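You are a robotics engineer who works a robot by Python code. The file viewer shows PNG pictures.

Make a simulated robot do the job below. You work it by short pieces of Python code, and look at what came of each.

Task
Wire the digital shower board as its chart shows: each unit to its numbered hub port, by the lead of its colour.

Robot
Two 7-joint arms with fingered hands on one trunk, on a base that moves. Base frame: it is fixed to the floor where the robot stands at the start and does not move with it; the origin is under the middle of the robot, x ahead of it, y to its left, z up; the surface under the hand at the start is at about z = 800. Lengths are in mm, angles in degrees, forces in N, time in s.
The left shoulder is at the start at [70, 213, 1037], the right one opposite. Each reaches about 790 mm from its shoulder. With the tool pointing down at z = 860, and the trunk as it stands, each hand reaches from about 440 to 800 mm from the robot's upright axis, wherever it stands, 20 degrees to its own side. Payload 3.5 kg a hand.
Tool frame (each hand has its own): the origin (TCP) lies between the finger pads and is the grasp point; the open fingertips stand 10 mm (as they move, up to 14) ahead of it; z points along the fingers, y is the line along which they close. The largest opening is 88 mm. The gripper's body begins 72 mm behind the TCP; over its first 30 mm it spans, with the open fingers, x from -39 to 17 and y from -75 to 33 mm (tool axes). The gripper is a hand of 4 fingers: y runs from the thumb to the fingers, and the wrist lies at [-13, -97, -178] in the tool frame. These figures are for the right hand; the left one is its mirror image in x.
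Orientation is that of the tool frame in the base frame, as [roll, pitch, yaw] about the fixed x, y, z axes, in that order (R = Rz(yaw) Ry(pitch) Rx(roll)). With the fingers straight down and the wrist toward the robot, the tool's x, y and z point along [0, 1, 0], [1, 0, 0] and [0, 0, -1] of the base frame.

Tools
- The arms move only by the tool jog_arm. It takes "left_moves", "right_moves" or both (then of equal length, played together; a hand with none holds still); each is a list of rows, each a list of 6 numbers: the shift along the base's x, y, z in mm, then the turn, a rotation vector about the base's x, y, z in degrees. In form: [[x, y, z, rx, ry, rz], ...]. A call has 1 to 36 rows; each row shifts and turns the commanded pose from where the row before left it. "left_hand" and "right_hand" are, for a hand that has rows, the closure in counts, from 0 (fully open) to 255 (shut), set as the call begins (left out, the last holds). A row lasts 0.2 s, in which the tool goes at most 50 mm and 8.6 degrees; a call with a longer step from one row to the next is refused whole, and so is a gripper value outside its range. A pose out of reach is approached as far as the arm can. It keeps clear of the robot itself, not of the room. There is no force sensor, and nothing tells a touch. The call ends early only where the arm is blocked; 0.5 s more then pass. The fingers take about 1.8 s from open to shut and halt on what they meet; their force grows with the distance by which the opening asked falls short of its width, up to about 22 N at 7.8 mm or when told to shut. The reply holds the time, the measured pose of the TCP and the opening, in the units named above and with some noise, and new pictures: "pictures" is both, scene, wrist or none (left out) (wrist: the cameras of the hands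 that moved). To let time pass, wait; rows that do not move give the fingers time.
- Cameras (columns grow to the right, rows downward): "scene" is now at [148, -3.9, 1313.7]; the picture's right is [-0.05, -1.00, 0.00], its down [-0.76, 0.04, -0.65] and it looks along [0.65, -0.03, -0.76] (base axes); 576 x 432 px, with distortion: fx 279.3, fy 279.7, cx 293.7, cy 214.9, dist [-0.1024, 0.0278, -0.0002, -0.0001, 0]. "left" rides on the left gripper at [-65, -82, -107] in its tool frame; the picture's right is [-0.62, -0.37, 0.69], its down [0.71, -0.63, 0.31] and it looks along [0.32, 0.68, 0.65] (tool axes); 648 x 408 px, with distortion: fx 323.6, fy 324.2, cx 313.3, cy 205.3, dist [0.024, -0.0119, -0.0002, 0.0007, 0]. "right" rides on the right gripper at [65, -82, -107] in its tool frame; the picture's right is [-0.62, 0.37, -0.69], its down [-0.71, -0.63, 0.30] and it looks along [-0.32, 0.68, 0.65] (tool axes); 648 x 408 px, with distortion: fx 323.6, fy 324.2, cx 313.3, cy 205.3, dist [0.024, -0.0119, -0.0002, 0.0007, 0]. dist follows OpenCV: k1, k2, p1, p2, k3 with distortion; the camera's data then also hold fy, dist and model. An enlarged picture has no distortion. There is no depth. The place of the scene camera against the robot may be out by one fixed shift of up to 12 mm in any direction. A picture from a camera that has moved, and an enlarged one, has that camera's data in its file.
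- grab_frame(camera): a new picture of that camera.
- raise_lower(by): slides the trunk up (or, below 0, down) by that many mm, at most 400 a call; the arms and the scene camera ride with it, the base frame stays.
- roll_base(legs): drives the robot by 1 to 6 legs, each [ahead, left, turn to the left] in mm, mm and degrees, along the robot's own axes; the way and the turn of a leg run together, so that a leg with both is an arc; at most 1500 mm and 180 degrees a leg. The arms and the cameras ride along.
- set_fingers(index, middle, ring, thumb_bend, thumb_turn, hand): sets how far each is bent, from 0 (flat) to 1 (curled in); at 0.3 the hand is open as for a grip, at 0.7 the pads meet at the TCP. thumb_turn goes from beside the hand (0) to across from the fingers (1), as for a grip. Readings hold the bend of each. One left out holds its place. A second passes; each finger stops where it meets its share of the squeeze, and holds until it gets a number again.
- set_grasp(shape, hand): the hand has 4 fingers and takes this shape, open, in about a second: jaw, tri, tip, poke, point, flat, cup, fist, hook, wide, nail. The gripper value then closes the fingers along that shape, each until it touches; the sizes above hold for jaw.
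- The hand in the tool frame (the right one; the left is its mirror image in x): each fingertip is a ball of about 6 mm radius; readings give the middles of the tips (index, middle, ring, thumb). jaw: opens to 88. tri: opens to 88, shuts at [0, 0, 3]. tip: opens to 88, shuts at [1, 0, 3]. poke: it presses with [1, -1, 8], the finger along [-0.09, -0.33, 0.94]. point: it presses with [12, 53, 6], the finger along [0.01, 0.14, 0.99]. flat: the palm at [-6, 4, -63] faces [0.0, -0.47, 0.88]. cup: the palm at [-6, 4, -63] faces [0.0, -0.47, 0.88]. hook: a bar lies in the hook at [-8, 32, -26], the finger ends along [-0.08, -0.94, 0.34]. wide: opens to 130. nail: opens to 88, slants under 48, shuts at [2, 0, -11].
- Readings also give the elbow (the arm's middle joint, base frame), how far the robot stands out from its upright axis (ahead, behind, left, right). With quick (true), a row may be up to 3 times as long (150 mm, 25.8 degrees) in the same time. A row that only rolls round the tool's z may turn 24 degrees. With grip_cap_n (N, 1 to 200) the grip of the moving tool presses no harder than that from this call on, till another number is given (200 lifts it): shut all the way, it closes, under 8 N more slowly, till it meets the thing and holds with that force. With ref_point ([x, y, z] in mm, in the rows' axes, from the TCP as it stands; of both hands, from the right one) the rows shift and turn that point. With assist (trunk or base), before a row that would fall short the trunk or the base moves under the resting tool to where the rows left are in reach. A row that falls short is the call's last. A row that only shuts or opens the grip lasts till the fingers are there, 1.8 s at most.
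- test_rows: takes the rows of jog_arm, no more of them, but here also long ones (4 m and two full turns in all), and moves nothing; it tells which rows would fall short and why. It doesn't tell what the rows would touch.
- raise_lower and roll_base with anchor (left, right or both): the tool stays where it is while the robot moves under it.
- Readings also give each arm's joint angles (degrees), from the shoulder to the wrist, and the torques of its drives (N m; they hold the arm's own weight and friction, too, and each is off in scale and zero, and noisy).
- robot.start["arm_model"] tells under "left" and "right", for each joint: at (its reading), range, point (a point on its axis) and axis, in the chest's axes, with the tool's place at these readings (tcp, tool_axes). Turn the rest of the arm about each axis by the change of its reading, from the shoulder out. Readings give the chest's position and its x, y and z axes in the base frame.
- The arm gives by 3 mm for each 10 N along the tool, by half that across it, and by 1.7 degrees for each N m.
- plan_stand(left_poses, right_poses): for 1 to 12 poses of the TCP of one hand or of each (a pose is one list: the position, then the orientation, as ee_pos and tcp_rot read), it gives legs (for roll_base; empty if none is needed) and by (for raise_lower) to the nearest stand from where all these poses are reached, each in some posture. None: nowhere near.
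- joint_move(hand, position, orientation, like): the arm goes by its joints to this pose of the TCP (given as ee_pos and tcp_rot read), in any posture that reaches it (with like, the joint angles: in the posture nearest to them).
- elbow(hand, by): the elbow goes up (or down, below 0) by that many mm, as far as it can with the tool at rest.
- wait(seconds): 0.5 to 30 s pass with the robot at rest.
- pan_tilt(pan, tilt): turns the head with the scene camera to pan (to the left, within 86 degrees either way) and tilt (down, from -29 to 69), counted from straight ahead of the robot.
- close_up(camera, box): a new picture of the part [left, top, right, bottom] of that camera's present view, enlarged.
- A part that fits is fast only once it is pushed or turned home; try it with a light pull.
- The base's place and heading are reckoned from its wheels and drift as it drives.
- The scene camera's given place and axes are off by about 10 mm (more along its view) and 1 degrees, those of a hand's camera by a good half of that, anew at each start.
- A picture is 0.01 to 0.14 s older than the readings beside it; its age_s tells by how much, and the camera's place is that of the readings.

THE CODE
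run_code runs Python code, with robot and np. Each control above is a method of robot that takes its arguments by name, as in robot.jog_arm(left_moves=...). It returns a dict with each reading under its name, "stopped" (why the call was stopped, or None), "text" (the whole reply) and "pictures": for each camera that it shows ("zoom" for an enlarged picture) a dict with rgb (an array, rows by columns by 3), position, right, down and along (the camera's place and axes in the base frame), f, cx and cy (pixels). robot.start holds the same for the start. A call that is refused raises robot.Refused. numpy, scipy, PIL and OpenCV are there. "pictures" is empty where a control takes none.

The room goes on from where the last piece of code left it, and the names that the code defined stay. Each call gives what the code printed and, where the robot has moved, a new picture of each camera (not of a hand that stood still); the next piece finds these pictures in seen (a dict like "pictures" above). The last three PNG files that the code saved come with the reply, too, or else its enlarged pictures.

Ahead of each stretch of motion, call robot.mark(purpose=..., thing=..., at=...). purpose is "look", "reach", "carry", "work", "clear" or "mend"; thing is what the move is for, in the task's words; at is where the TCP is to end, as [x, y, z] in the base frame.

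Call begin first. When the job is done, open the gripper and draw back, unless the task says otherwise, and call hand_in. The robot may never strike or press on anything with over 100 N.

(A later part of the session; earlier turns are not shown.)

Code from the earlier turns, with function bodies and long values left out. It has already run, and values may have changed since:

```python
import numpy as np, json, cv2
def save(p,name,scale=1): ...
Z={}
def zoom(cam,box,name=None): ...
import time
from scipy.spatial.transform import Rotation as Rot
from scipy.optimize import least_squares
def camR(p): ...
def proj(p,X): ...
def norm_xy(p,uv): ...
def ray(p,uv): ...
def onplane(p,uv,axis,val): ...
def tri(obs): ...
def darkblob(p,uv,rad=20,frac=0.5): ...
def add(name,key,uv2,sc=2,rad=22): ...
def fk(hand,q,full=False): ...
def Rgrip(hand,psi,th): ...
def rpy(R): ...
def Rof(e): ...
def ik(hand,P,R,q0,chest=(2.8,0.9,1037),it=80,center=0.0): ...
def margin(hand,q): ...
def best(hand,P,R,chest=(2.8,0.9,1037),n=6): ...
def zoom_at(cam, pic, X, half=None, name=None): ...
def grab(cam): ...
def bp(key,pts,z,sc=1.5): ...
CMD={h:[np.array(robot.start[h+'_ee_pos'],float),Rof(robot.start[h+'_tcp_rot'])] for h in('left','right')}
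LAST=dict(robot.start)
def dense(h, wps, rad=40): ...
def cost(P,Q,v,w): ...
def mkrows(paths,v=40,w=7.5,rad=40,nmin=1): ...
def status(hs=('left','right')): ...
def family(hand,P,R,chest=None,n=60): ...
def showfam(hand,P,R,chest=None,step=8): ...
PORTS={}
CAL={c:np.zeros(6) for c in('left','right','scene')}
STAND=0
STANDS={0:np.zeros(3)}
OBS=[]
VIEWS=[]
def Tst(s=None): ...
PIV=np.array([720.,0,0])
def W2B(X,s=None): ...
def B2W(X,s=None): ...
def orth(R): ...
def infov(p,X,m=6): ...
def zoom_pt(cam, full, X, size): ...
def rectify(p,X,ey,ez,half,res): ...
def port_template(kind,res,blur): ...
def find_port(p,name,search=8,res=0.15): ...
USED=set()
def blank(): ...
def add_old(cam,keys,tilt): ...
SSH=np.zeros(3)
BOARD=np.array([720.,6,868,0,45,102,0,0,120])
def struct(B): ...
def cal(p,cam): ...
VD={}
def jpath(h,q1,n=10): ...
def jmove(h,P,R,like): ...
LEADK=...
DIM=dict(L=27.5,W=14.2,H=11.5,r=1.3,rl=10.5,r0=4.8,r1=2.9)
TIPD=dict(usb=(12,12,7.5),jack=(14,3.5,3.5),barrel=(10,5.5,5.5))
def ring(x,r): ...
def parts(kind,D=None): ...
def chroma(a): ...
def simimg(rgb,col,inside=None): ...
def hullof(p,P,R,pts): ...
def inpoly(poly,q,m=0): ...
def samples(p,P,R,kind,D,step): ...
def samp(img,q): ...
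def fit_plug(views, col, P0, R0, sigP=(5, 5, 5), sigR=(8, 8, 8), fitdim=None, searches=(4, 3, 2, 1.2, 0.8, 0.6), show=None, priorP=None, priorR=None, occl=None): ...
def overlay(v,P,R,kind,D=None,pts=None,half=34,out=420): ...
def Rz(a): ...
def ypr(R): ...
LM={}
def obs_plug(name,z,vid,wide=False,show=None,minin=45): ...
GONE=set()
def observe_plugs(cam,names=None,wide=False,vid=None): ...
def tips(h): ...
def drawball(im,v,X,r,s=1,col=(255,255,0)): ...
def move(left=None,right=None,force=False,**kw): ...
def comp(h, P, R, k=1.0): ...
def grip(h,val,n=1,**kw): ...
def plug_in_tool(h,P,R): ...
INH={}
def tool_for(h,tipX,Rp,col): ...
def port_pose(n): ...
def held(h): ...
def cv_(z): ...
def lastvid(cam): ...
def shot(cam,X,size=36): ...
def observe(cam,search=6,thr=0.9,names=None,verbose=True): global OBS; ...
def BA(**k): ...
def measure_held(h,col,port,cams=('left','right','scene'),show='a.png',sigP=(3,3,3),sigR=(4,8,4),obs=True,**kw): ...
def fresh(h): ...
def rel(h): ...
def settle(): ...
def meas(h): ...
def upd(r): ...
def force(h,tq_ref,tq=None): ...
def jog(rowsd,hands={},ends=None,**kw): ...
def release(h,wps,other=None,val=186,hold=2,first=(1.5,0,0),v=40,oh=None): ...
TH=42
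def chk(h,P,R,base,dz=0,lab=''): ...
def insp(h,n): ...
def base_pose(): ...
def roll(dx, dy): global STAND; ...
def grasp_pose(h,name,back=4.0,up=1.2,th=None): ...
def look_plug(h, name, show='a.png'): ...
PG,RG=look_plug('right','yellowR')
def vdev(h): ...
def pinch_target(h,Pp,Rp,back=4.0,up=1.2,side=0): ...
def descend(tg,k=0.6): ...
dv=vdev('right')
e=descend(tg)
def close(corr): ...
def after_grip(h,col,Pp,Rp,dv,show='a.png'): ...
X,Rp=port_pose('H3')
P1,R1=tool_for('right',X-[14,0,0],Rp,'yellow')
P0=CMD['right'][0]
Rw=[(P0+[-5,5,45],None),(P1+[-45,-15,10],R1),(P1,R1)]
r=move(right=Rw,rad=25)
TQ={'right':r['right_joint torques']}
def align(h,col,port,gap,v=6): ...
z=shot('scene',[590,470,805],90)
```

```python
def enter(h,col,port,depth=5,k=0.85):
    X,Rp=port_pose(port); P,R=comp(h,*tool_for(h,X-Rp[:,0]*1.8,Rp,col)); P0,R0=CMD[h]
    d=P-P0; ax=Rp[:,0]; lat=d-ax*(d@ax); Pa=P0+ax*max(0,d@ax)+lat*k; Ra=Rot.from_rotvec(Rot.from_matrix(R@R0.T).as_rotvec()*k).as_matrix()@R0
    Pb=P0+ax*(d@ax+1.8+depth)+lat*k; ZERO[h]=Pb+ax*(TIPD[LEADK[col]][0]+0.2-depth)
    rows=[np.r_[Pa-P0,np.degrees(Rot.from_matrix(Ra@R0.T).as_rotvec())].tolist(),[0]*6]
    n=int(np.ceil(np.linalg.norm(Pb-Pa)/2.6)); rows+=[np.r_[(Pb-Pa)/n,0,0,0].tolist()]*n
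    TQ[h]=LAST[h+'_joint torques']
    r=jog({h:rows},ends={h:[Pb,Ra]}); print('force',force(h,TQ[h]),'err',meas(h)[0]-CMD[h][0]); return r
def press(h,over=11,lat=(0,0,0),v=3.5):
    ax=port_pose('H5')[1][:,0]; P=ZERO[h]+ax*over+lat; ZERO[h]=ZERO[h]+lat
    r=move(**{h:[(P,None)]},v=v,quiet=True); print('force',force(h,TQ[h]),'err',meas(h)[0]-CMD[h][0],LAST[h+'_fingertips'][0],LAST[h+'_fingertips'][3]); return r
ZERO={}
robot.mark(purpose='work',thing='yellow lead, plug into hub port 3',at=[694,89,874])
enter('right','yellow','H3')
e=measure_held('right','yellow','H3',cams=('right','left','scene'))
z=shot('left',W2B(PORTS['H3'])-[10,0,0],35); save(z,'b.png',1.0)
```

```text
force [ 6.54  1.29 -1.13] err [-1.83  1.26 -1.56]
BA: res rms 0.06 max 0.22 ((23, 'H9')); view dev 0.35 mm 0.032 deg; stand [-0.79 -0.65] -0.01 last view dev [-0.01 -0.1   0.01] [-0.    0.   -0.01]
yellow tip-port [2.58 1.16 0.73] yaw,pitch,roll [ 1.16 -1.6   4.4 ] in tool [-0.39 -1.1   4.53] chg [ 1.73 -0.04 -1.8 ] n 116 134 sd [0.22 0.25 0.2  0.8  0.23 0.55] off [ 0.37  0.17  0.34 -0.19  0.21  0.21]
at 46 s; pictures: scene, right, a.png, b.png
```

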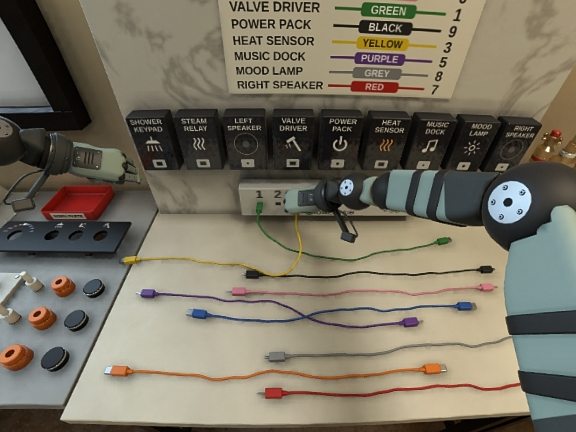

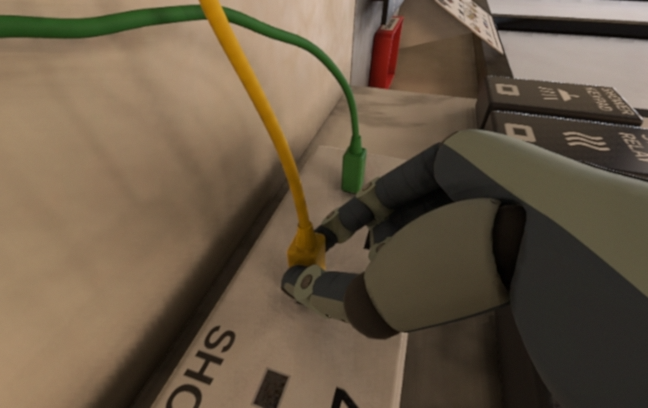

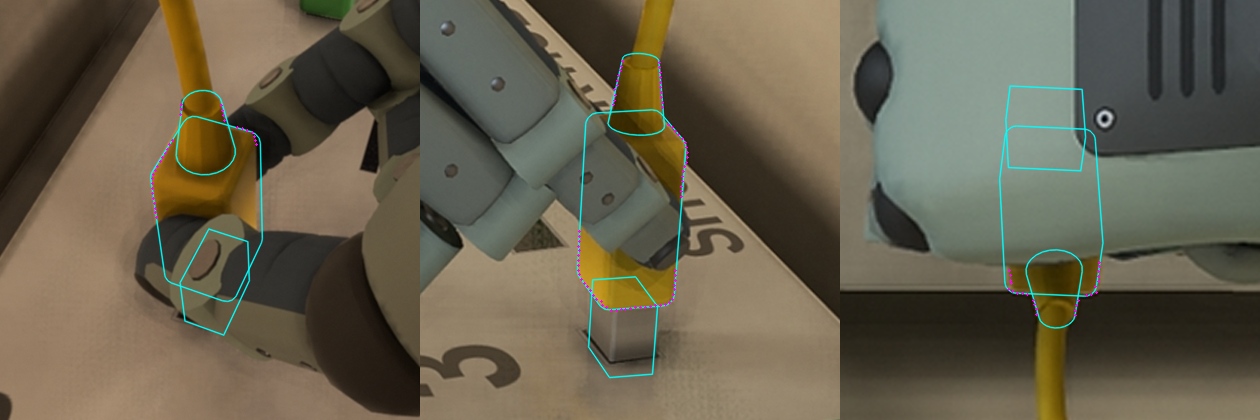

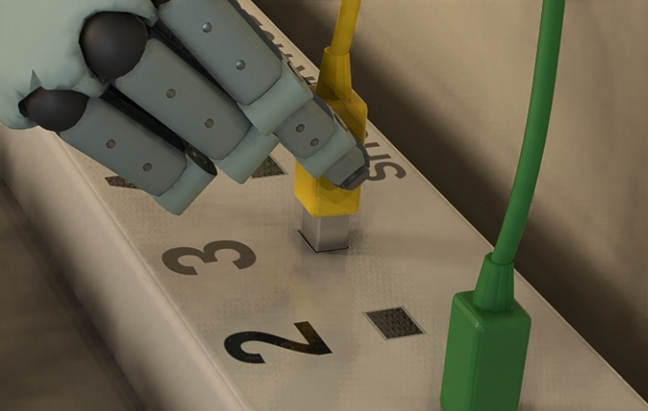

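```python
press('right',over=10,lat=np.array([0,-0.6,0]))
e=measure_held('right','yellow','H3',cams=('right','left','scene'))
z=shot('left',W2B(PORTS['H3'])-[10,0,0],35); save(z,'b.png',1.0)
```

```text
force [24.93  4.41 -3.2 ] err [-9.39  1.37 -1.91] [0.9, 8.4, 3.0] [2.0, -12.0, 2.1]
BA: res rms 0.06 max 0.22 ((23, 'H9')); view dev 0.36 mm 0.032 deg; stand [-0.89 -0.61] -0.01 last view dev [-0.03 -0.07  0.03] [ 0.   -0.   -0.01]
yellow tip-port [12.02 -0.44  0.39] yaw,pitch,roll [-1.85 -0.63  1.77] in tool [-0.62 -0.87  4.19] chg [-0.24  0.23 -0.34] n 116 143 sd [0.22 0.26 0.2  0.93 0.25 0.6 ] off [ 0.07 -0.07  0.07 -0.12  0.17 -0.31]
at 48 s; pictures: scene, right, a.png, b.png
```

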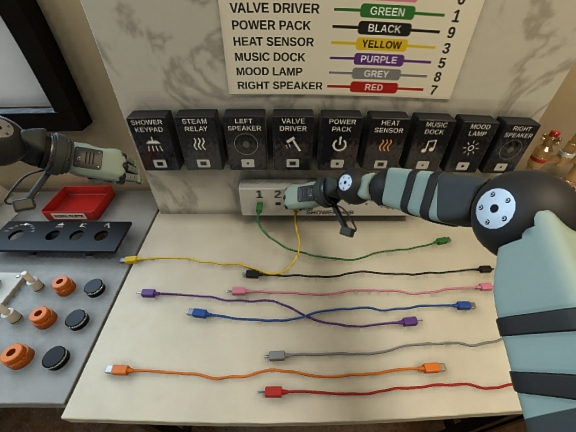

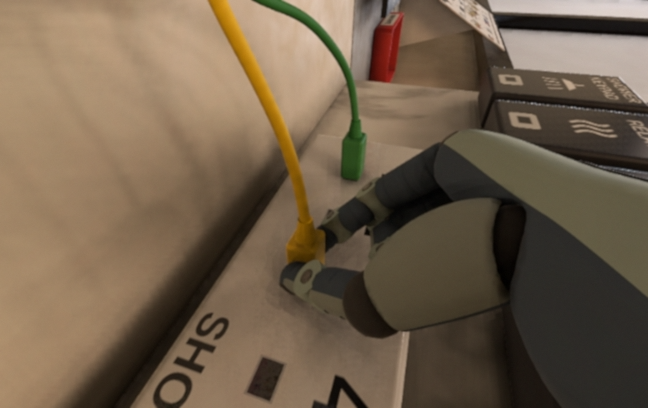

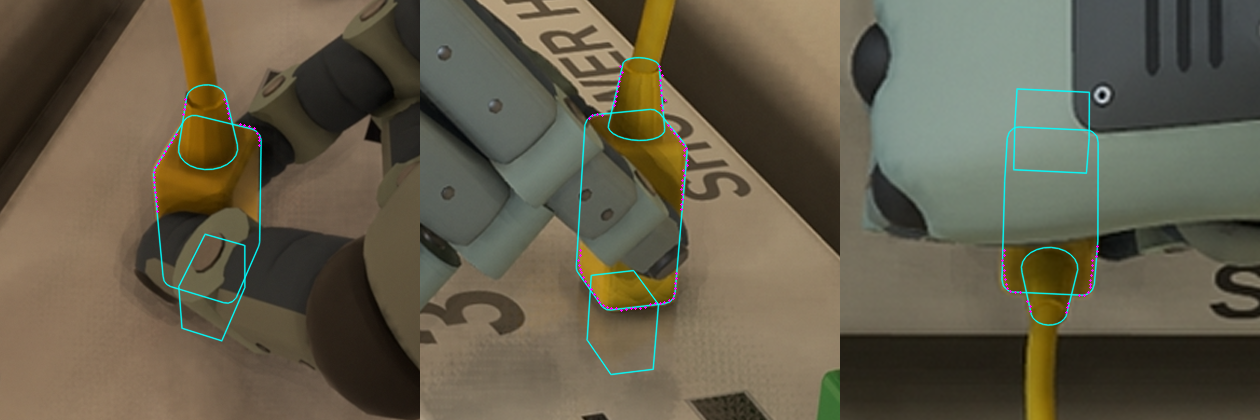

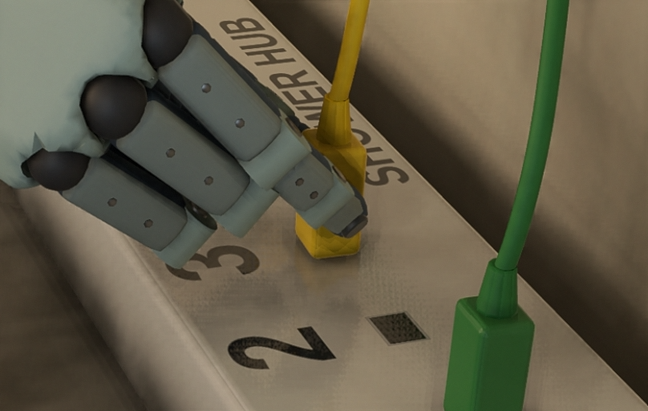

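```python
def tug(h,back=2.0):
    ax=port_pose('H5')[1][:,0]
    r=move(**{h:[(ZERO[h]-ax*back,None)]},v=5,quiet=True); print('pull force',force(h,TQ[h]),'err',meas(h)[0]-CMD[h][0]); return r
robot.mark(purpose='work',thing='yellow lead in hub port 3: light pull',at=[694,89,874])
tug('right',1.5)
e=measure_held('right','yellow','H3',cams=('right','left','scene'),show=None)
observe_plugs('scene',['blueL','blueR','pinkL','purpleL']); BA()
PL_,RL_=grasp_pose('left','blueL'); PR_,RR_=grasp_pose('right','blueR'); print(PL_,PR_)
R=CMD['right'][1]
move(left=[(PL_+[0,0,70],RL_),(PL_,RL_)],right=[(CMD['right'][0]-R[:,2]*32,None),([560,-50,950],Rgrip('right',-35,TH)),(PR_+[0,0,70],RR_),(PR_,RR_)],test=True)
blank()
```

```text
pull force [-2.61 -1.86 -0.9 ] err [ 0.7  -0.02 -0.73]
BA: res rms 0.06 max 0.22 ((23, 'H9')); view dev 0.36 mm 0.032 deg; stand [-0.87 -0.56] -0.01 last view dev [ 0.   -0.03  0.  ] [ 0.    0.   -0.01]
yellow tip-port [11.78  1.    0.61] yaw,pitch,roll [ 3.28 -1.69  1.93] in tool [-0.62 -0.43  6.04] chg [0.   0.44 1.85] n 117 134 sd [0.23 0.25 0.2  0.83 0.26 0.6 ] off [ 0.12  0.    0.15 -0.08  0.13 -0.17]
scene ['blueL:ok 116/120 d=[-0.   0.1]', 'blueR:ok 118/124 d=[ 0.1 -0. ]', 'pinkL:ok 109/123 d=[-0.1 -0. ]', 'purpleL:ok 114/123 d=[-0.1 -0. ]']
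BA: res rms 0.06 max 0.22 ((23, 'H9')); view dev 0.36 mm 0.032 deg; stand [-0.87 -0.56] -0.01 last view dev [ 0.   -0.02 -0.01] [ 0.   -0.   -0.01]
[450.13 281.48 809.47] [ 457.66 -255.88  809.46]
17 rows: every row is in reach
left fingertips at the last pose, as now bent (base frame): [[467.0, 282.0, 807.0], [442.0, 261.0, 844.0], [441.0, 267.0, 859.0], [431.0, 285.0, 808.0]]
right fingertips at the last pose, as now bent (base frame): [[466.0, -256.0, 803.0], [456.0, -228.0, 850.0], [455.0, -234.0, 863.0], [445.0, -257.0, 808.0]]
at 49 s; pictures: scene, z.png
```

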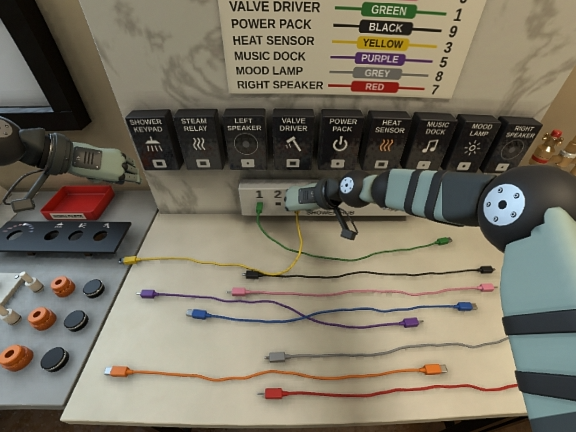

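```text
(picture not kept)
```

```python
robot.mark(purpose='reach',thing='blue lead, both plugs',at=[458,-256,809])
r=release('right',[([560,-50,950],Rgrip('right',-35,TH)),(PR_+[0,0,70],RR_),(PR_+[0,0,28],RR_)],other=[(PL_+[0,0,80],RL_),(PL_+[0,0,28],RL_)])
USED.add('H3')
def look2(names):
    global G
    for c in('left','right','scene'): observe(c,verbose=False)
    BA(); G={}
    for h,n in names.items(): G[h]=(*look_plug(h,n,show='a.png' if h=='left' else 'b.png'),vdev(h),n)
look2({'left':'blueL','right':'blueR'})
```

```text
right P [ 457.1  -256.12  835.17] err [-0.56 -0.23 -2.29] rot err [ 0.53 -0.18  0.06] open 23.4 q [141.0, -5.9, 0.1, 134.2, 38.0, 27.8, 1.0] elbow [297.7, -78.2, 1248.2]
left P [451.5  281.83 837.05] err [ 1.37  0.35 -0.42] rot err [-0.12  0.17 -0.06] open 26.5 q [136.0, -11.7, 41.1, 131.8, 71.3, 11.7, 16.7] elbow [304.7, 235.7, 1229.0]
t 54.9 base [20.7, 102.9, 0.2] chest [20.6, 102.5, 1036.9] stopped None
BA: res rms 0.06 max 0.22 ((23, 'H9')); view dev 0.36 mm 0.033 deg; stand [-0.92 -0.67] -0.02 last view dev [ 0.   -0.1   0.02] [ 0.01  0.   -0.02]
blueL d [ 0.89  0.38 -0.12] yaw [82.73  0.27  0.47] n 86 93 off [ 0.04 -0.04  0.    0.  ]
blueR d [ 2.34 -1.66 -0.04] yaw [-92.2    0.74  -1.02] n 84 94 off [-0.01 -0.05  0.    0.  ]
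at 55 s; pictures: scene, right, left, a.png, b.png
```

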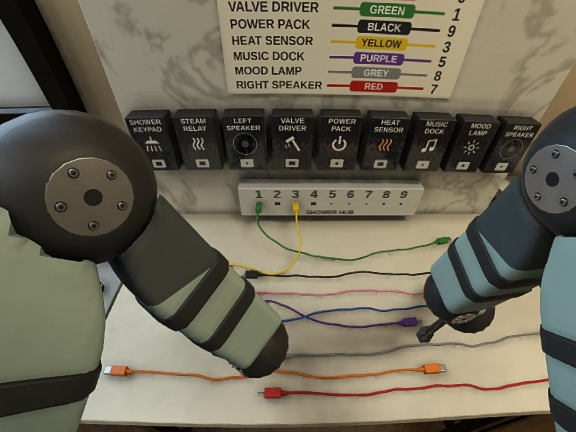

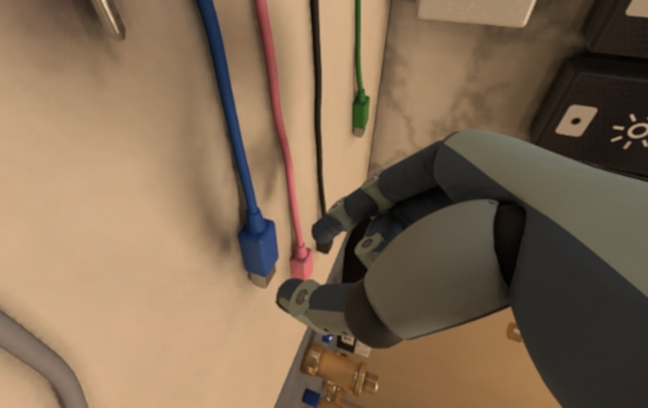

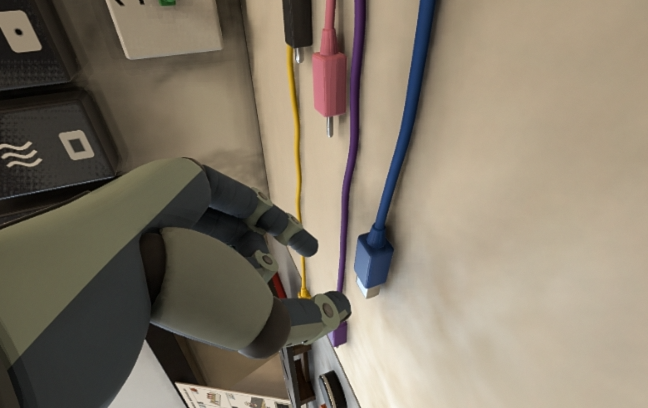

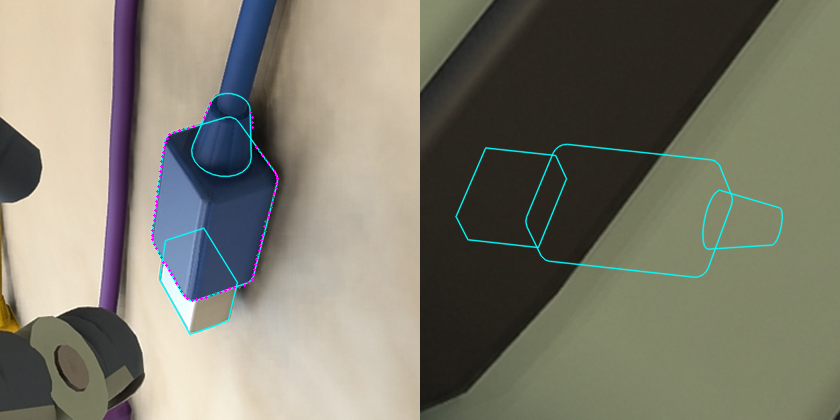

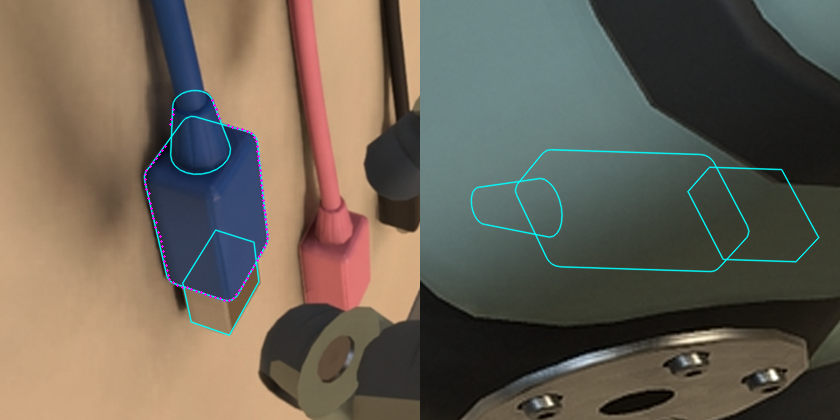

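```python
def grasp_all(mix=0.5,side={}):
    tg={}
    for h,(Pp,Rp,dv,n) in list(G.items()):
        X=W2B(LM[n]); Pp=np.r_[(Pp*mix+X*(1-mix))[:2],Pp[2]]; Rp=Rz(ypr(Rp)[0]); G[h]=(Pp,Rp,dv,n); tg[h]=pinch_target(h,Pp,Rp,side=side.get(h,0))
    r=move(**{h:[comp(h,*tg[h],0.4)] for h in tg},v=12,quiet=True); e={}
    for h in tg: e[h]=meas(h)[0]-tg[h][0]+side.get(h,0)*G[h][1][:,1]; print(h,'off target',e[h])
    if max(abs(x[2]) for x in e.values())>2.6: print('TOO FAR OFF'); return False
    close({h:-e[h] for h in e})
    for h,(Pp,Rp,dv,n) in G.items(): after_grip(h,n[:-1],Pp,Rp,dv,show='a.png' if h=='left' else 'b.png'); GONE.add(n)
    return True
grasp_all()
def standoff(h,col,port,gap): 
    X,Rp=port_pose(port); return tool_for(h,X-Rp[:,0]*gap,Rp,col)
P1,R1=standoff('right','blue','H2',14); P2,R2=standoff('left','blue','U1',40); print(P1,P2)
Rw=[(CMD['right'][0]+[0,10,70],None),([520,-60,960],Rgrip('right',-40,TH)),(P1+[-50,-10,25],R1),(P1,R1)]
Lw=[(CMD['left'][0]+[0,0,70],None),([520,350,980],Rgrip('left',45,TH)),(P2+[-30,0,0],R2),(P2,R2)]
move(left=Lw,right=Rw,test=True)
```

```text
left off target [-1.08 -0.03  0.2 ]
right off target [ 0.12  1.58 -0.36]
left closed 12.8 [-0.5, 11.2, 3.1] [-0.6, -13.5, 1.5]
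right closed 9.5 [1.4, 9.1, 2.8] [0.1, -13.2, 2.8]
left in tool: before [ 2.93 -0.89  7.7 ] fit [ 3.07 -0.22  7.84] ypr [82.75 -0.18  1.14] 47 50
right in tool: before [-1.31 -0.19  6.71] fit [-2.65 -0.1   6.67] ypr [-91.58   0.37  -2.52] 45 45
[667.18 134.36 874.46] [640.88 399.3  993.15]
17 rows: every row is in reach
left fingertips at the last pose, as now bent (base frame): [[640.0, 390.0, 991.0], [617.0, 403.0, 1029.0], [623.0, 407.0, 1042.0], [640.0, 413.0, 992.0]]
right fingertips at the last pose, as now bent (base frame): [[668.0, 144.0, 871.0], [644.0, 130.0, 909.0], [650.0, 126.0, 923.0], [668.0, 123.0, 871.0]]
at 57 s; pictures: scene, right, left, a.png, b.png
```

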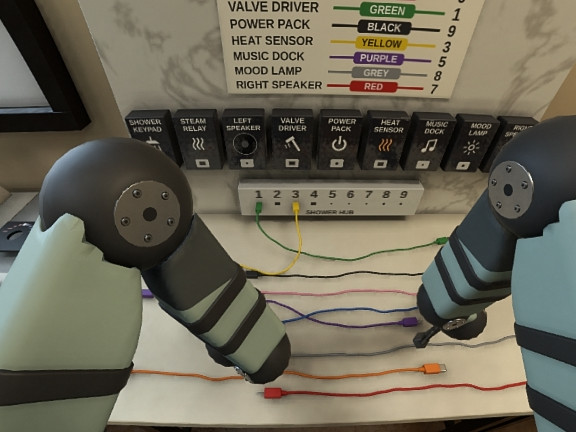

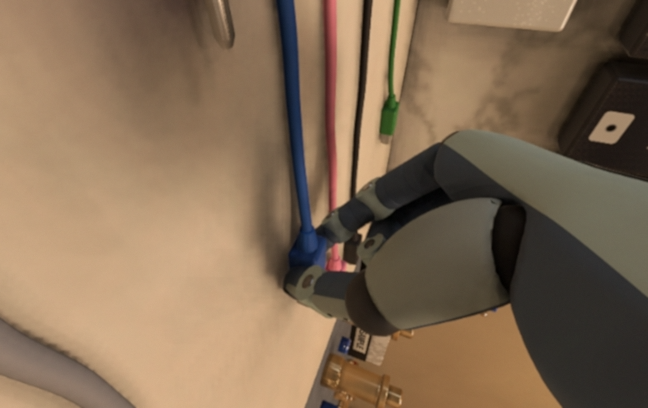

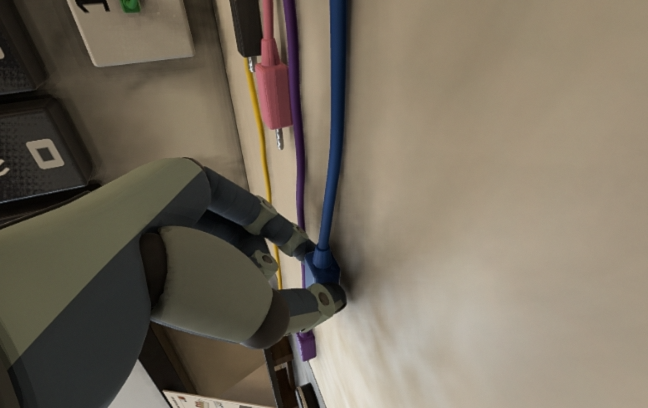

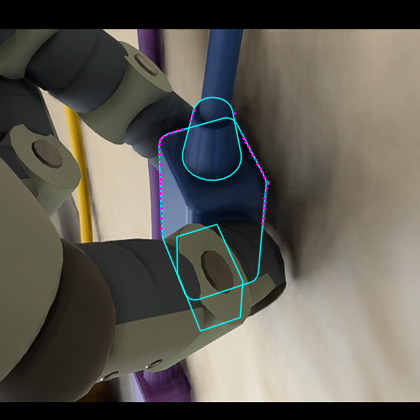

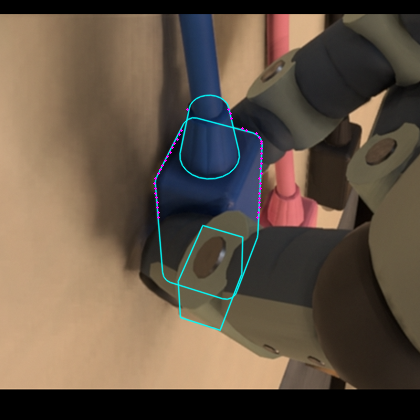

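```python
Rw=[(CMD['right'][0]+[0,15,90],None),([540,-20,1000],Rgrip('right',-35,TH)),(P1+[-45,-5,40],R1),(P1,R1)]
Lw=[(CMD['left'][0]+[0,0,90],None),([530,350,1030],Rgrip('left',40,TH)),(P2+[-30,0,10],R2),(P2,R2)]
robot.mark(purpose='carry',thing='blue lead to hub port 2 and the shower keypad',at=[694,134,874])
r=move(left=Lw,right=Rw,rad=25)
measure_held('right','blue','H2',cams=('right','left','scene'),sigP=(3,3,3))
measure_held('left','blue','U1',cams=('left','right','scene'),sigP=(3,3,3),obs=False,show='b.png')
```

```text
left P [639.41 397.83 992.99] err [-1.47 -1.47 -0.16] rot err [ 0.02  0.38 -0.13] open 11.9 q [134.6, 53.6, 45.1, 80.4, 24.6, -39.9, -140.5] elbow [241.8, 538.3, 1156.7]
right P [664.55 136.02 869.98] err [-2.62  1.66 -4.48] rot err [0.27 0.26 0.06] open 10.5 q [123.4, -1.3, 21.6, 79.8, -17.4, -0.9, -89.4] elbow [349.5, -94.3, 1174.1]
t 62.1 base [20.7, 102.9, 0.2] chest [22.5, 105.4, 1038.3] stopped None
BA: res rms 0.06 max 0.22 ((23, 'H9')); view dev 0.35 mm 0.032 deg; stand [-0.92 -0.68] -0.02 last view dev [-0.01 -0.08  0.02] [ 0.01 -0.   -0.01]
blue tip-port [-15.72   0.37  -3.2 ] yaw,pitch,roll [-3.38 -2.25  3.31] in tool [-3.56  0.12  7.1 ] chg [-0.91  0.22  0.43] n 109 132 sd [0.22 0.26 0.19 0.59 0.18 0.45] off [-0.36 -0.56 -0.38  0.19  0.8  -0.64]
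blue tip-port [-43.64   1.23   2.21] yaw,pitch,roll [ 3.32 -4.73  2.36] in tool [ 1.73 -1.42  6.22] chg [-1.34 -1.2  -1.61] n 95 113 sd [0.28 0.33 0.19 0.71 0.29 0.63] off [-0.1   0.02 -0.15 -0.16  0.07 -0.39]
at 62 s; pictures: scene, right, left, a.png, b.png
```

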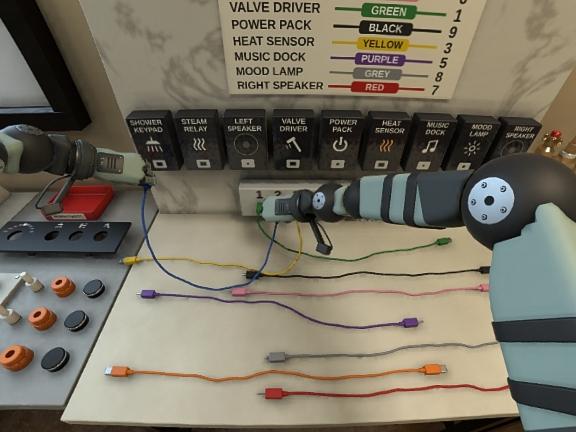

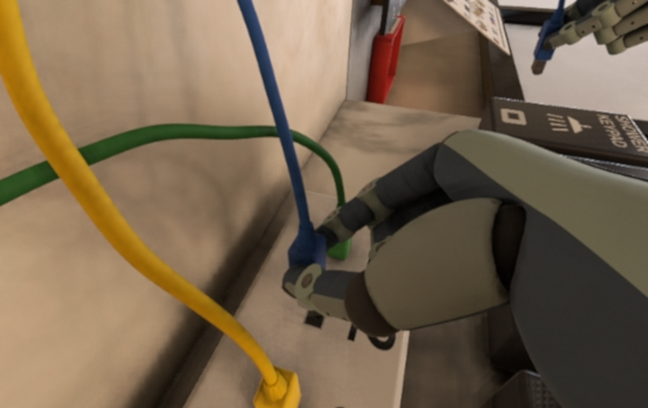

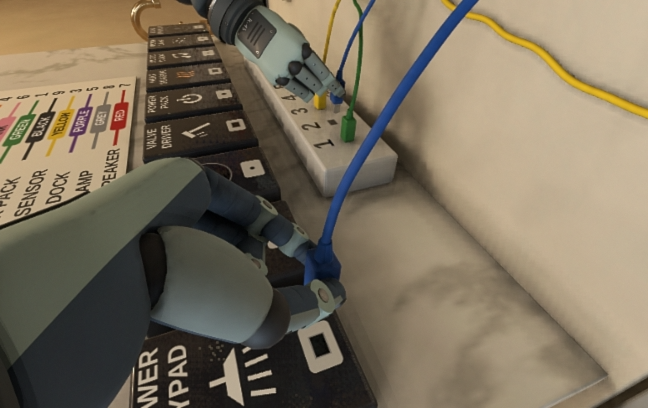

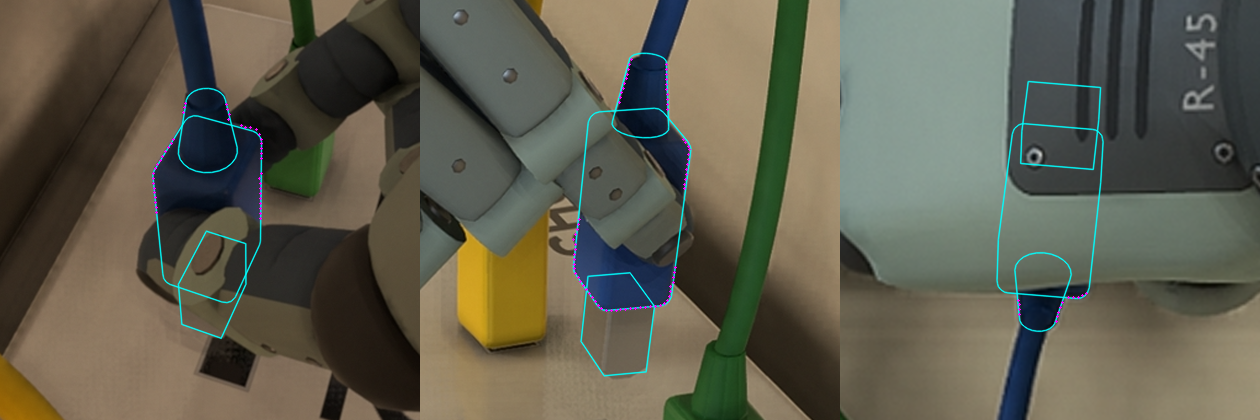

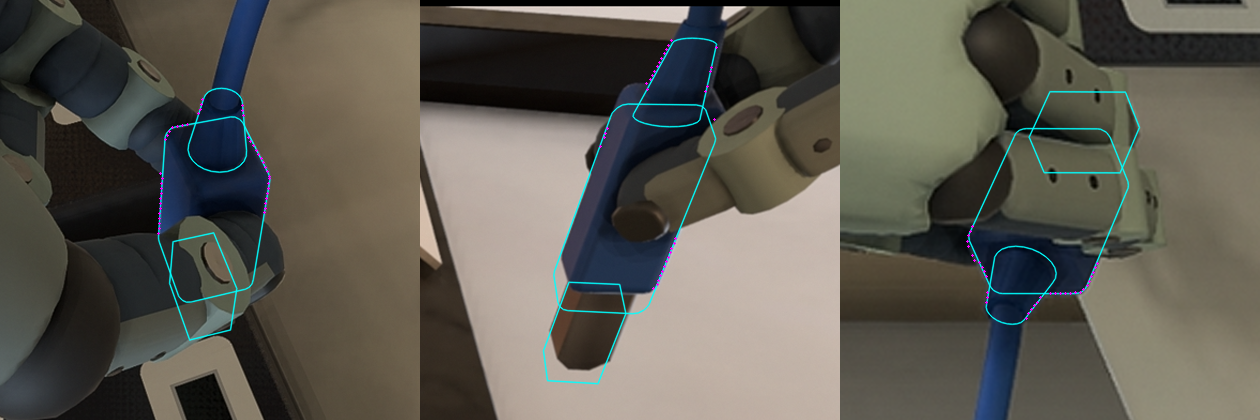

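```python
src4=r'''
FEAT={}; FRES=0.25
def baxes():
    R=port_pose('H5')[1]; return -R[:,1],np.array([0,0,-1.])
def make_feat(name,Xw,half,v,stand):
    R=Rz(np.degrees(BOARD[3]+STANDS[stand][2])); X=W2B(Xw,stand); H,W=v['rgb'].shape[:2]
    cs=proj(v,[X+a*half*R[:,1]+[0,0,b*half] for a in(-1,1) for b in(-1,1)])
    if cs.min()<1 or cs[:,0].max()>W-2 or cs[:,1].max()>H-2: return False
    im,n=rectify(v,X,-R[:,1],[0,0,-1.],half,FRES); FEAT[name]=(np.array(Xw),im.astype(np.float32).mean(2),half); return True
def find_feat(p,name,search=4):
    Xw,T,half=FEAT[name]; X=W2B(Xw); ey,ez=baxes(); H,W=p['rgb'].shape[:2]
    cs=proj(p,[X+a*half*ey+b*half*ez for a in(-1,1) for b in(-1,1)])
    if cs.min()<0 or cs[:,0].max()>W-1 or cs[:,1].max()>H-1: return None,0
    im,n=rectify(p,X,ey,ez,half+search,FRES); M=cv2.matchTemplate(im.astype(np.float32).mean(2),T,cv2.TM_CCOEFF_NORMED); c=(M.shape[0]-1)/2
    i,j=np.unravel_index(M.argmax(),M.shape); s=M[i,j]
    if not(0<i<M.shape[0]-1 and 0<j<M.shape[1]-1): return None,0
    di=0.5*(M[i-1,j]-M[i+1,j])/(M[i-1,j]-2*s+M[i+1,j]-1e-9); dj=0.5*(M[i,j-1]-M[i,j+1])/(M[i,j-1]-2*s+M[i,j+1]-1e-9)
    return proj(p,X+ey*(j+dj-c)*FRES+ez*(i+di-c)*FRES)[0],s
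FOBS=[]; VCOV={}
def observe(cam,search=5,thr=0.92,names=None,verbose=True,feats=True):
    full=grab(cam); pc=cal(full,cam); got=[]
    old=[i for i,v in enumerate(VIEWS) if v['cam']==cam and v['t']==LAST['t']]
    vid=old[-1] if old else len(VIEWS)
    if old: OBS[:]=[o for o in OBS if not(o[0]==vid and o[1] in PORTS)]; FOBS[:]=[o for o in FOBS if o[0]!=vid]
    for n in (names or PORTS):
        X=W2B(PORTS[n])
        if n in USED or not infov(pc,X): continue
        z=zoom_pt(cam,full,X,search+12); uv,s=find_port(cal(z,cam),n,search)
        if s>thr: OBS.append((vid,n,norm_xy(z,uv)[0])); got.append(n)
    for n in (FEAT if feats else []):
        X=W2B(FEAT[n][0])
        if not infov(pc,X): continue
        z=zoom_pt(cam,full,X,search+FEAT[n][2]+3); uv,s=find_feat(cal(z,cam),n,search)
        if s>0.9: FOBS.append((vid,n,norm_xy(z,uv)[0])); got.append(n)
    V=dict(cam=cam,P=full['position'].copy(),R=orth(camR(full)),stand=STAND,t=LAST['t'],tilt=LAST['head pan, tilt'][1],got=got)
    if old: VIEWS[vid]=V
    else: VIEWS.append(V)
    if verbose: print('view',vid,cam,' '.join(got))
    return full
def reg(sv=(0.7,0.1),verbose=True):
    # calibration and landmarks fixed: solve the stand and the views taken from it (the last 12)
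    vs=[i for i,v in enumerate(VIEWS) if v['stand']==STAND][-12:]; data=[]
    for i in vs:
        o=[(PORTS[n],xy,0.08) for v,n,xy in OBS if v==i and n in PORTS]+[(FEAT[n][0],xy,0.2) for v,n,xy in FOBS if v==i]
        V=VIEWS[i]; d=CAL[V['cam']]; Pc=V['P']+V['R']@d[:3]+(SSH if V['cam']=='scene' else 0); Rc=V['R']@Rot.from_rotvec(d[3:]).as_matrix()
        data.append((Pc,Rc,np.array([a[0] for a in o]).reshape(-1,3),np.array([a[1] for a in o]).reshape(-1,2),np.array([a[2] for a in o])))
    s0=STANDS[STAND].copy(); sig=np.r_[10,10,0.02,np.tile([sv[0]]*3+[np.radians(sv[1])]*3,len(vs))]
    def raw(x):
        x=x*sig; s=s0+x[:3]; Rs=Rot.from_euler('z',s[2]).as_matrix(); out=[]
        for k,(Pc,Rc,X,xy,sg) in enumerate(data):
            d=x[3+6*k:9+6*k]; c=((X-PIV)@Rs.T+PIV+[s[0],s[1],0]-Pc-d[:3])@(Rot.from_rotvec(d[3:]).as_matrix()@Rc)
            out.append(((c[:,:2]/c[:,2:]-xy)/np.hypot(0.0003,sg/c[:,2])[:,None]).ravel())
        return np.concatenate(out)
    def res(x):
        e=raw(x); return np.r_[np.sign(e)*np.sqrt(9*np.log1p(e**2/9)),x]
    x=least_squares(lambda x:np.r_[raw(x),x],np.zeros(len(sig)),loss='soft_l1',f_scale=3,max_nfev=20).x
    so=least_squares(res,x,max_nfev=15); x=so.x*sig; STANDS[STAND]=s0+x[:3]; J=so.jac; e=raw(so.x)
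    for k,i in enumerate(vs):
        VD[i]=x[3+6*k:9+6*k].copy(); sl=slice(3+6*k,9+6*k); VCOV[i]=np.linalg.inv(J[:,sl].T@J[:,sl])*np.outer(sig[sl],sig[sl])
    if verbose:
        print('reg: chi %.2f max %.1f stand'%(np.sqrt((e**2).mean()),abs(e).max()),STANDS[STAND][:2],np.degrees(STANDS[STAND][2]).round(2),'|',' '.join('%s %d %s %s'%(VIEWS[i]['cam'][0],len(data[k][2]),VD[i][:3].round(1),np.degrees(VD[i][3:]).round(2)) for k,i in enumerate(vs) if VIEWS[i]['t']==LAST['t']))
def vsig(z,X):
    if z.get('vid') not in VCOV: return 1.5
    v=cv_(z); d=X-v['position']; u=d/np.linalg.norm(d); K=np.array([[0,-d[2],d[1]],[d[2],0,-d[0]],[-d[1],d[0],0]])
    J=(np.eye(3)-np.outer(u,u))@np.c_[np.eye(3),-K]; return float(np.sqrt(np.trace(J@VCOV[z['vid']]@J.T)/2+0.15**2+(0.0003*np.linalg.norm(d))**2))
'''
exec(src4)
for k in('hubL1','hubR1'): Z[k]['cam']='scene'; Z[k]['vid']=2
for k in('s0a','s0b','s0c'): Z[k]['cam']='scene'; Z[k]['vid']=1
for i in range(1,10):
    for k in('hubL1','hubR1'):
        if make_feat('d%d'%i,PORTS['H%d'%i]+[0,0,30],14,cv_(Z[k]),0): break
for j,y in enumerate((40,10,-20,-45)):
    for k in('hubL1','hubR1'):
        if make_feat('t%d'%j,np.array([PORTS['H5'][0],y,PORTS['H5'][2]-30]),9,cv_(Z[k]),0): break
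for i in range(1,10):
    X=PORTS['U%d'%i]
    for nm,dz,hf in(('i',42,20),('n',80,16)):
        z=shot('scene',W2B(X+[0,0,dz]),30); make_feat('%s%d'%(nm,i),X+[0,0,dz],hf,cv_(z),STAND)
im=np.zeros((170*4,165*9),np.uint8)
for n,(X,T,h) in FEAT.items():
    r_='dtin'.index(n[0]); c_=int(n[1])-(n[0]!='t'); im[170*r_:170*r_+T.shape[0],165*c_:165*c_+T.shape[1]]=T
save(im,'a.png',0.7)
```

```text
at 62 s; pictures: a.png
```

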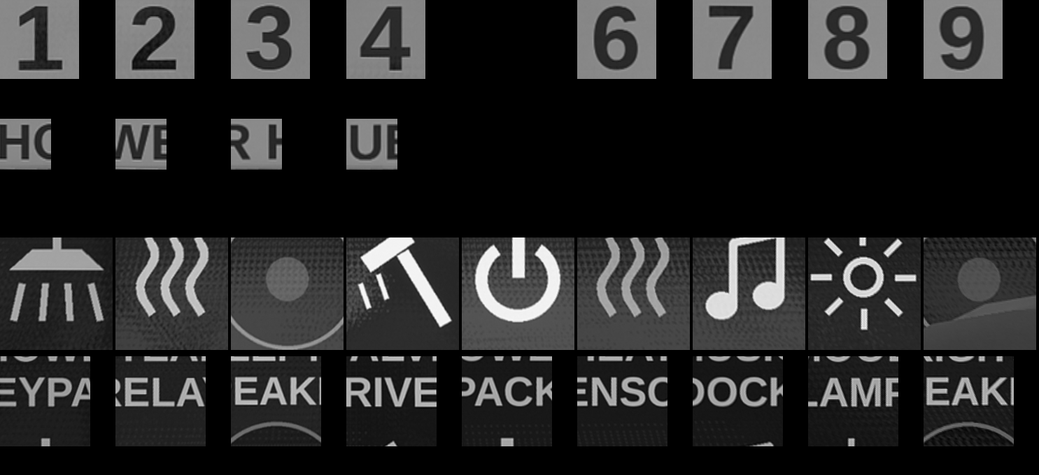

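```python
FEAT['i9']=(PORTS['U9']+[0,0,42],FEAT['i3'][1],20)
for j,(a,b) in enumerate(((1,1),(1,-1),(-1,1),(-1,-1))):
    o=np.array([0,13.5*a,9.8*b]); make_feat('tmp',PORTS['U4']+o,4.5,cv_(Z['hubL1']),0); T=FEAT.pop('tmp')[1]
    for i in range(1,10): FEAT['c%d%d'%(i,j)]=(PORTS['U%d'%i]+o,T,4.5)
_obs=observe
def observe(cam,near=None,**k):
    # plate corners only for the near unit, to save work
    global FEAT
    allf=FEAT; pos=grab(cam)['position']
    FEAT={n:f for n,f in allf.items() if n[0]!='c' or (cam!='scene' and np.linalg.norm(W2B(f[0])-pos)<240)}
    if cam=='scene': FEAT={n:f for n,f in FEAT.items() if n[0] in 'di'}
    try: return _obs(cam,**k)
    finally: FEAT=allf
def look(cams=('left','right','scene'),verbose=False):
    for c in cams: observe(c,verbose=verbose)
    reg()
def measure_held(h,col,port,show='a.png',sigP=(2.5,2.5,2.5),sigR=(3,5,3),obs=True,cams=None,**kw):
    cams=cams or (h,'left' if h=='right' else 'right','scene')
    if obs: look()
    P,R=held(h); P=P+vdev(h); zs=[shot(c,P,36) for c in cams if infov(cal(grab(c),c),P)]; sv=[vsig(z,P) for z in zs]
    Pf,Rf,info=fit_plug([cv_(z) for z in zs],col,P,R,sigP=sigP,sigR=sigR,sigV=sv,show=show,**kw)
    old=INH[h]; INH[h]=plug_in_tool(h,Pf,Rf); INH[h]=(INH[h][0],INH[h][1]); VOFF[h]=vdev(h); X,Rp=port_pose(port); tip=Pf+Rf[:,0]*(DIM['L']/2+TIPD[LEADK[col]][0])
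    INH[h]=plug_in_tool(h,Pf-VOFF[h],Rf)
    print(col,port,'TIP',(tip-X)@Rp,'ypr',ypr(Rp.T@Rf).round(1),'in tool',INH[h][0].round(1),'chg',(INH[h][0]-old[0]).round(1),'n',info['inl'],info['n'],'sd',info['sd'].round(1),'sv',np.round(sv,1),'off',info['off'].ravel().round(1))
    return (tip-X)@Rp
VOFF={'left':np.zeros(3),'right':np.zeros(3)}
def tool_for(h,tipX,Rp,col):
    p,Rt=INH[h]; R=Rp@Rt.T; c=np.array(tipX)-Rp[:,0]*(DIM['L']/2+TIPD[LEADK[col]][0]); return c-R@p-VOFF[h],R
t0=time.time(); look(verbose=True); print(time.time()-t0)
measure_held('right','blue','H2',obs=False)
measure_held('left','blue','U1',obs=False,show='b.png')
```

```text
view 60 left U1 H2 U3 U4 U5 U6 U7 U8 U9 d1 d2 d3 d4 i4 n4 i5 n5 i6 n6 i7 n7 i8 n8 n9 c10 c11
view 59 right 
view 61 scene U1 U2 U3 U4 U5 U6 U7 U8 d1 i1 i2 i3 i4 i5 i6 i7 i8
reg: chi 0.37 max 1.2 stand [-0.96 -0.68] -0.04 | r 0 [ 0. -0. -0.] [ 0. -0.  0.] l 26 [ 0.1  0.3 -0.4] [ 0.  -0.1  0. ] s 17 [-0. -0.  0.] [ 0.01 -0.   -0.03]
90.75397515296936
blue H2 TIP [-15.06  -0.76  -3.11] ypr [-3.9 -2.3  3.3] in tool [-4.2 -0.8  7.5] chg [-0.6 -0.9  0.4] n 117 130 sd [0.3 0.3 0.2 0.6 0.2 0.5] sv [0.8 0.2 0.3] off [-0.1 -1.8  0.  -0.1  0.1 -0.2]
blue U1 TIP [-43.94   1.13   2.23] ypr [ 3.2 -4.4  1.7] in tool [ 1.9 -1.1  5.6] chg [ 0.2  0.3 -0.6] n 131 140 sd [0.2 0.2 0.2 0.6 0.2 0.6] sv [0.2 1.  0.3] off [ 0.1  0.   0.9 -3.3  0.1 -0.3]
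at 62 s; pictures: a.png, b.png
```

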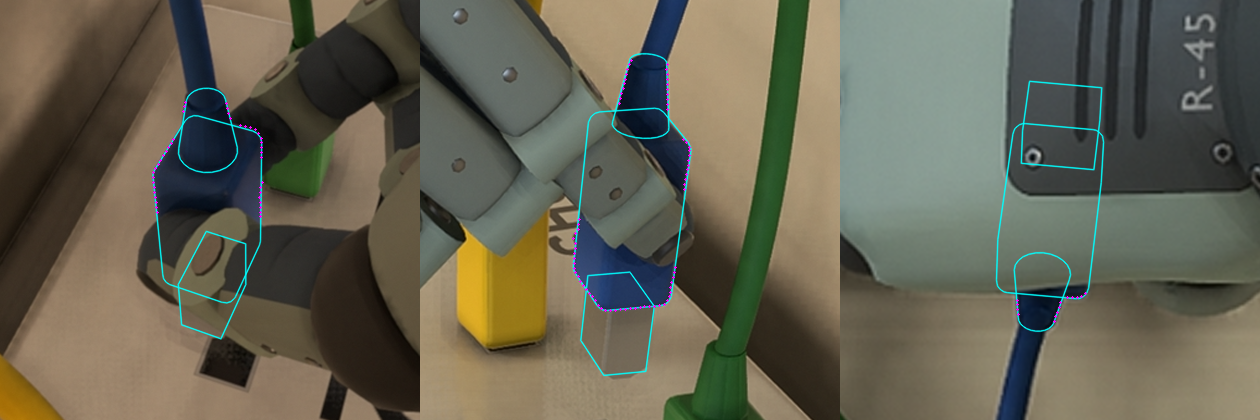

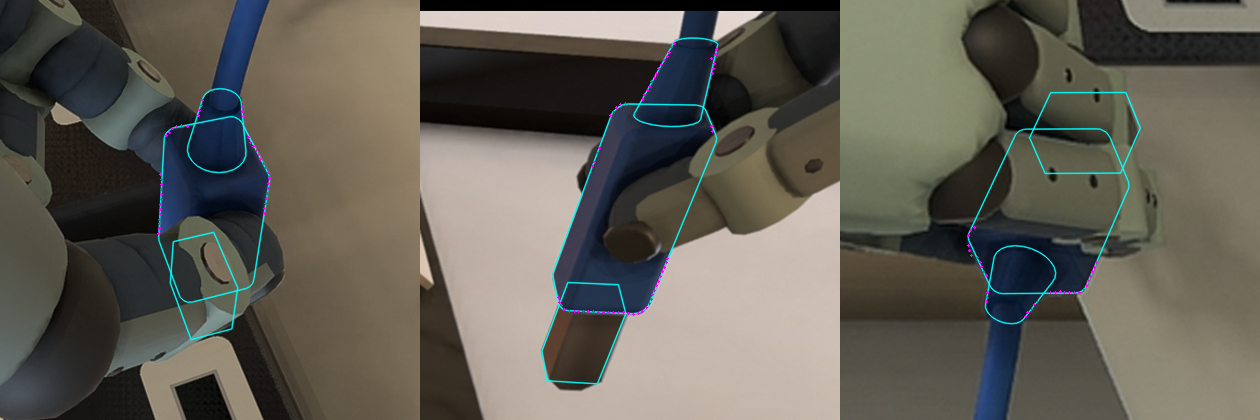

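```python
def observe(cam,focus=None,nmax=9,search=6,verbose=False,thr=0.92):
    # looks for the landmarks nearest to the points of work first, and stops when it has enough
    full=grab(cam); pc=cal(full,cam); got=[]
    old=[i for i,v in enumerate(VIEWS) if v['cam']==cam and v['t']==LAST['t']]
    vid=old[-1] if old else len(VIEWS)
    OBS[:]=[o for o in OBS if not(o[0]==vid and o[1] in PORTS)]; FOBS[:]=[o for o in FOBS if o[0]!=vid]
    focus=np.array(FOCUS if focus is None else focus).reshape(-1,3)
    cand=[(n,W2B(PORTS[n])) for n in PORTS if n not in USED]+[(n,W2B(f[0])) for n,f in FEAT.items() if n[0]!='c' or (cam!='scene' and np.linalg.norm(W2B(f[0])-pc['position'])<240)]
    cand=[(n,X) for n,X in cand if infov(pc,X)]
    if cam in HMASK: cand=[(n,X) for n,X in cand if not HMASK[cam][tuple(proj(pc,X)[0].astype(int)[::-1])]]
    cand.sort(key=lambda c:np.linalg.norm(focus-c[1],axis=1).min()-(30 if c[0] in PORTS else 0))
    zs=[]; done=set()
    def tryz(z,first=None):
        v=cal(z,cam)
        for n,X in cand:
            if n in done or not infov(v,X,20): continue
            uv,s=find_port(v,n,search) if n in PORTS else find_feat(v,n,search)
            if s>(thr if n in PORTS else 0.88): (OBS if n in PORTS else FOBS).append((vid,n,norm_xy(z,uv)[0])); got.append(n); done.add(n)
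    k=0
    far=sorted([c for c in cand if c[0] in PORTS],key=lambda c:c[1][1]); order=cand[:]
    for n,X in order:
        if n in done: continue
        if k>=nmax: break
        tryz(zoom_pt(cam,full,X,search+(14 if n in PORTS else FEAT[n][2]+3))); done.add(n); k+=1
    for n,X in far[:1]+far[-1:]:
        if n not in done: tryz(zoom_pt(cam,full,X,search+14)); done.add(n)
    V=dict(cam=cam,P=full['position'].copy(),R=orth(camR(full)),stand=STAND,t=LAST['t'],tilt=LAST['head pan, tilt'][1],got=got)
    if old: VIEWS[vid]=V
    else: VIEWS.append(V)
    if verbose: print('view',vid,cam,' '.join(got))
    return full
HMASK={}
for cam,poly in dict(left=[(0,228),(150,165),(205,160),(290,225),(285,330),(255,352),(150,322),(120,408),(0,408)],right=[(648,182),(500,135),(450,135),(350,205),(355,325),(385,345),(505,310),(550,408),(648,408)]).items():
    m=np.zeros((408,648),np.uint8); cv2.fillPoly(m,[np.array(poly)],1); HMASK[cam]=m>0
_reg=reg
def reg(**k): return _reg(sv=(1.0,0.18),**k)
def look(cams=('left','right','scene'),verbose=False):
    for c in cams: observe(c,verbose=verbose,nmax=6 if c=='scene' else 9)
    reg()
FOCUS=[W2B(PORTS['H2'])]
t0=time.time()
align('right','blue','H2',3.5)
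look(verbose=True)
measure_held('right','blue','H2',obs=False); print(time.time()-t0)
```

```text
view 62 left d2 d1 U4 i4 U3 i7 n7 i8 n8 n9 U1 c11
view 63 right U1 i1
view 64 scene d1 U4 U3 U5 t2 t3 U8 i8 n8 n9 U2 U1 i1
reg: chi 0.42 max 1.3 stand [-0.86 -0.63] -0.03 | l 12 [ 0.6  0.3 -0.2] [-0.01  0.02 -0.04] r 2 [-0.1 -0.5 -0.4] [-0.07 -0.07 -0.01] s 13 [-0. -0. -0.] [ 0.   -0.01 -0.01]
blue H2 TIP [-3.83 -1.42  2.4 ] ypr [ 0.5 -1.   0.6] in tool [-2.  -0.4  5.9] chg [ 2.1  0.4 -1.6] n 116 135 sd [0.3 0.3 0.3 0.7 0.2 0.4] sv [0.7 0.2 0.3] off [ 0.2  0.4  0.  -0.2 -0.2 -0.1]
47.31906795501709
at 64 s; pictures: scene, right, a.png
```

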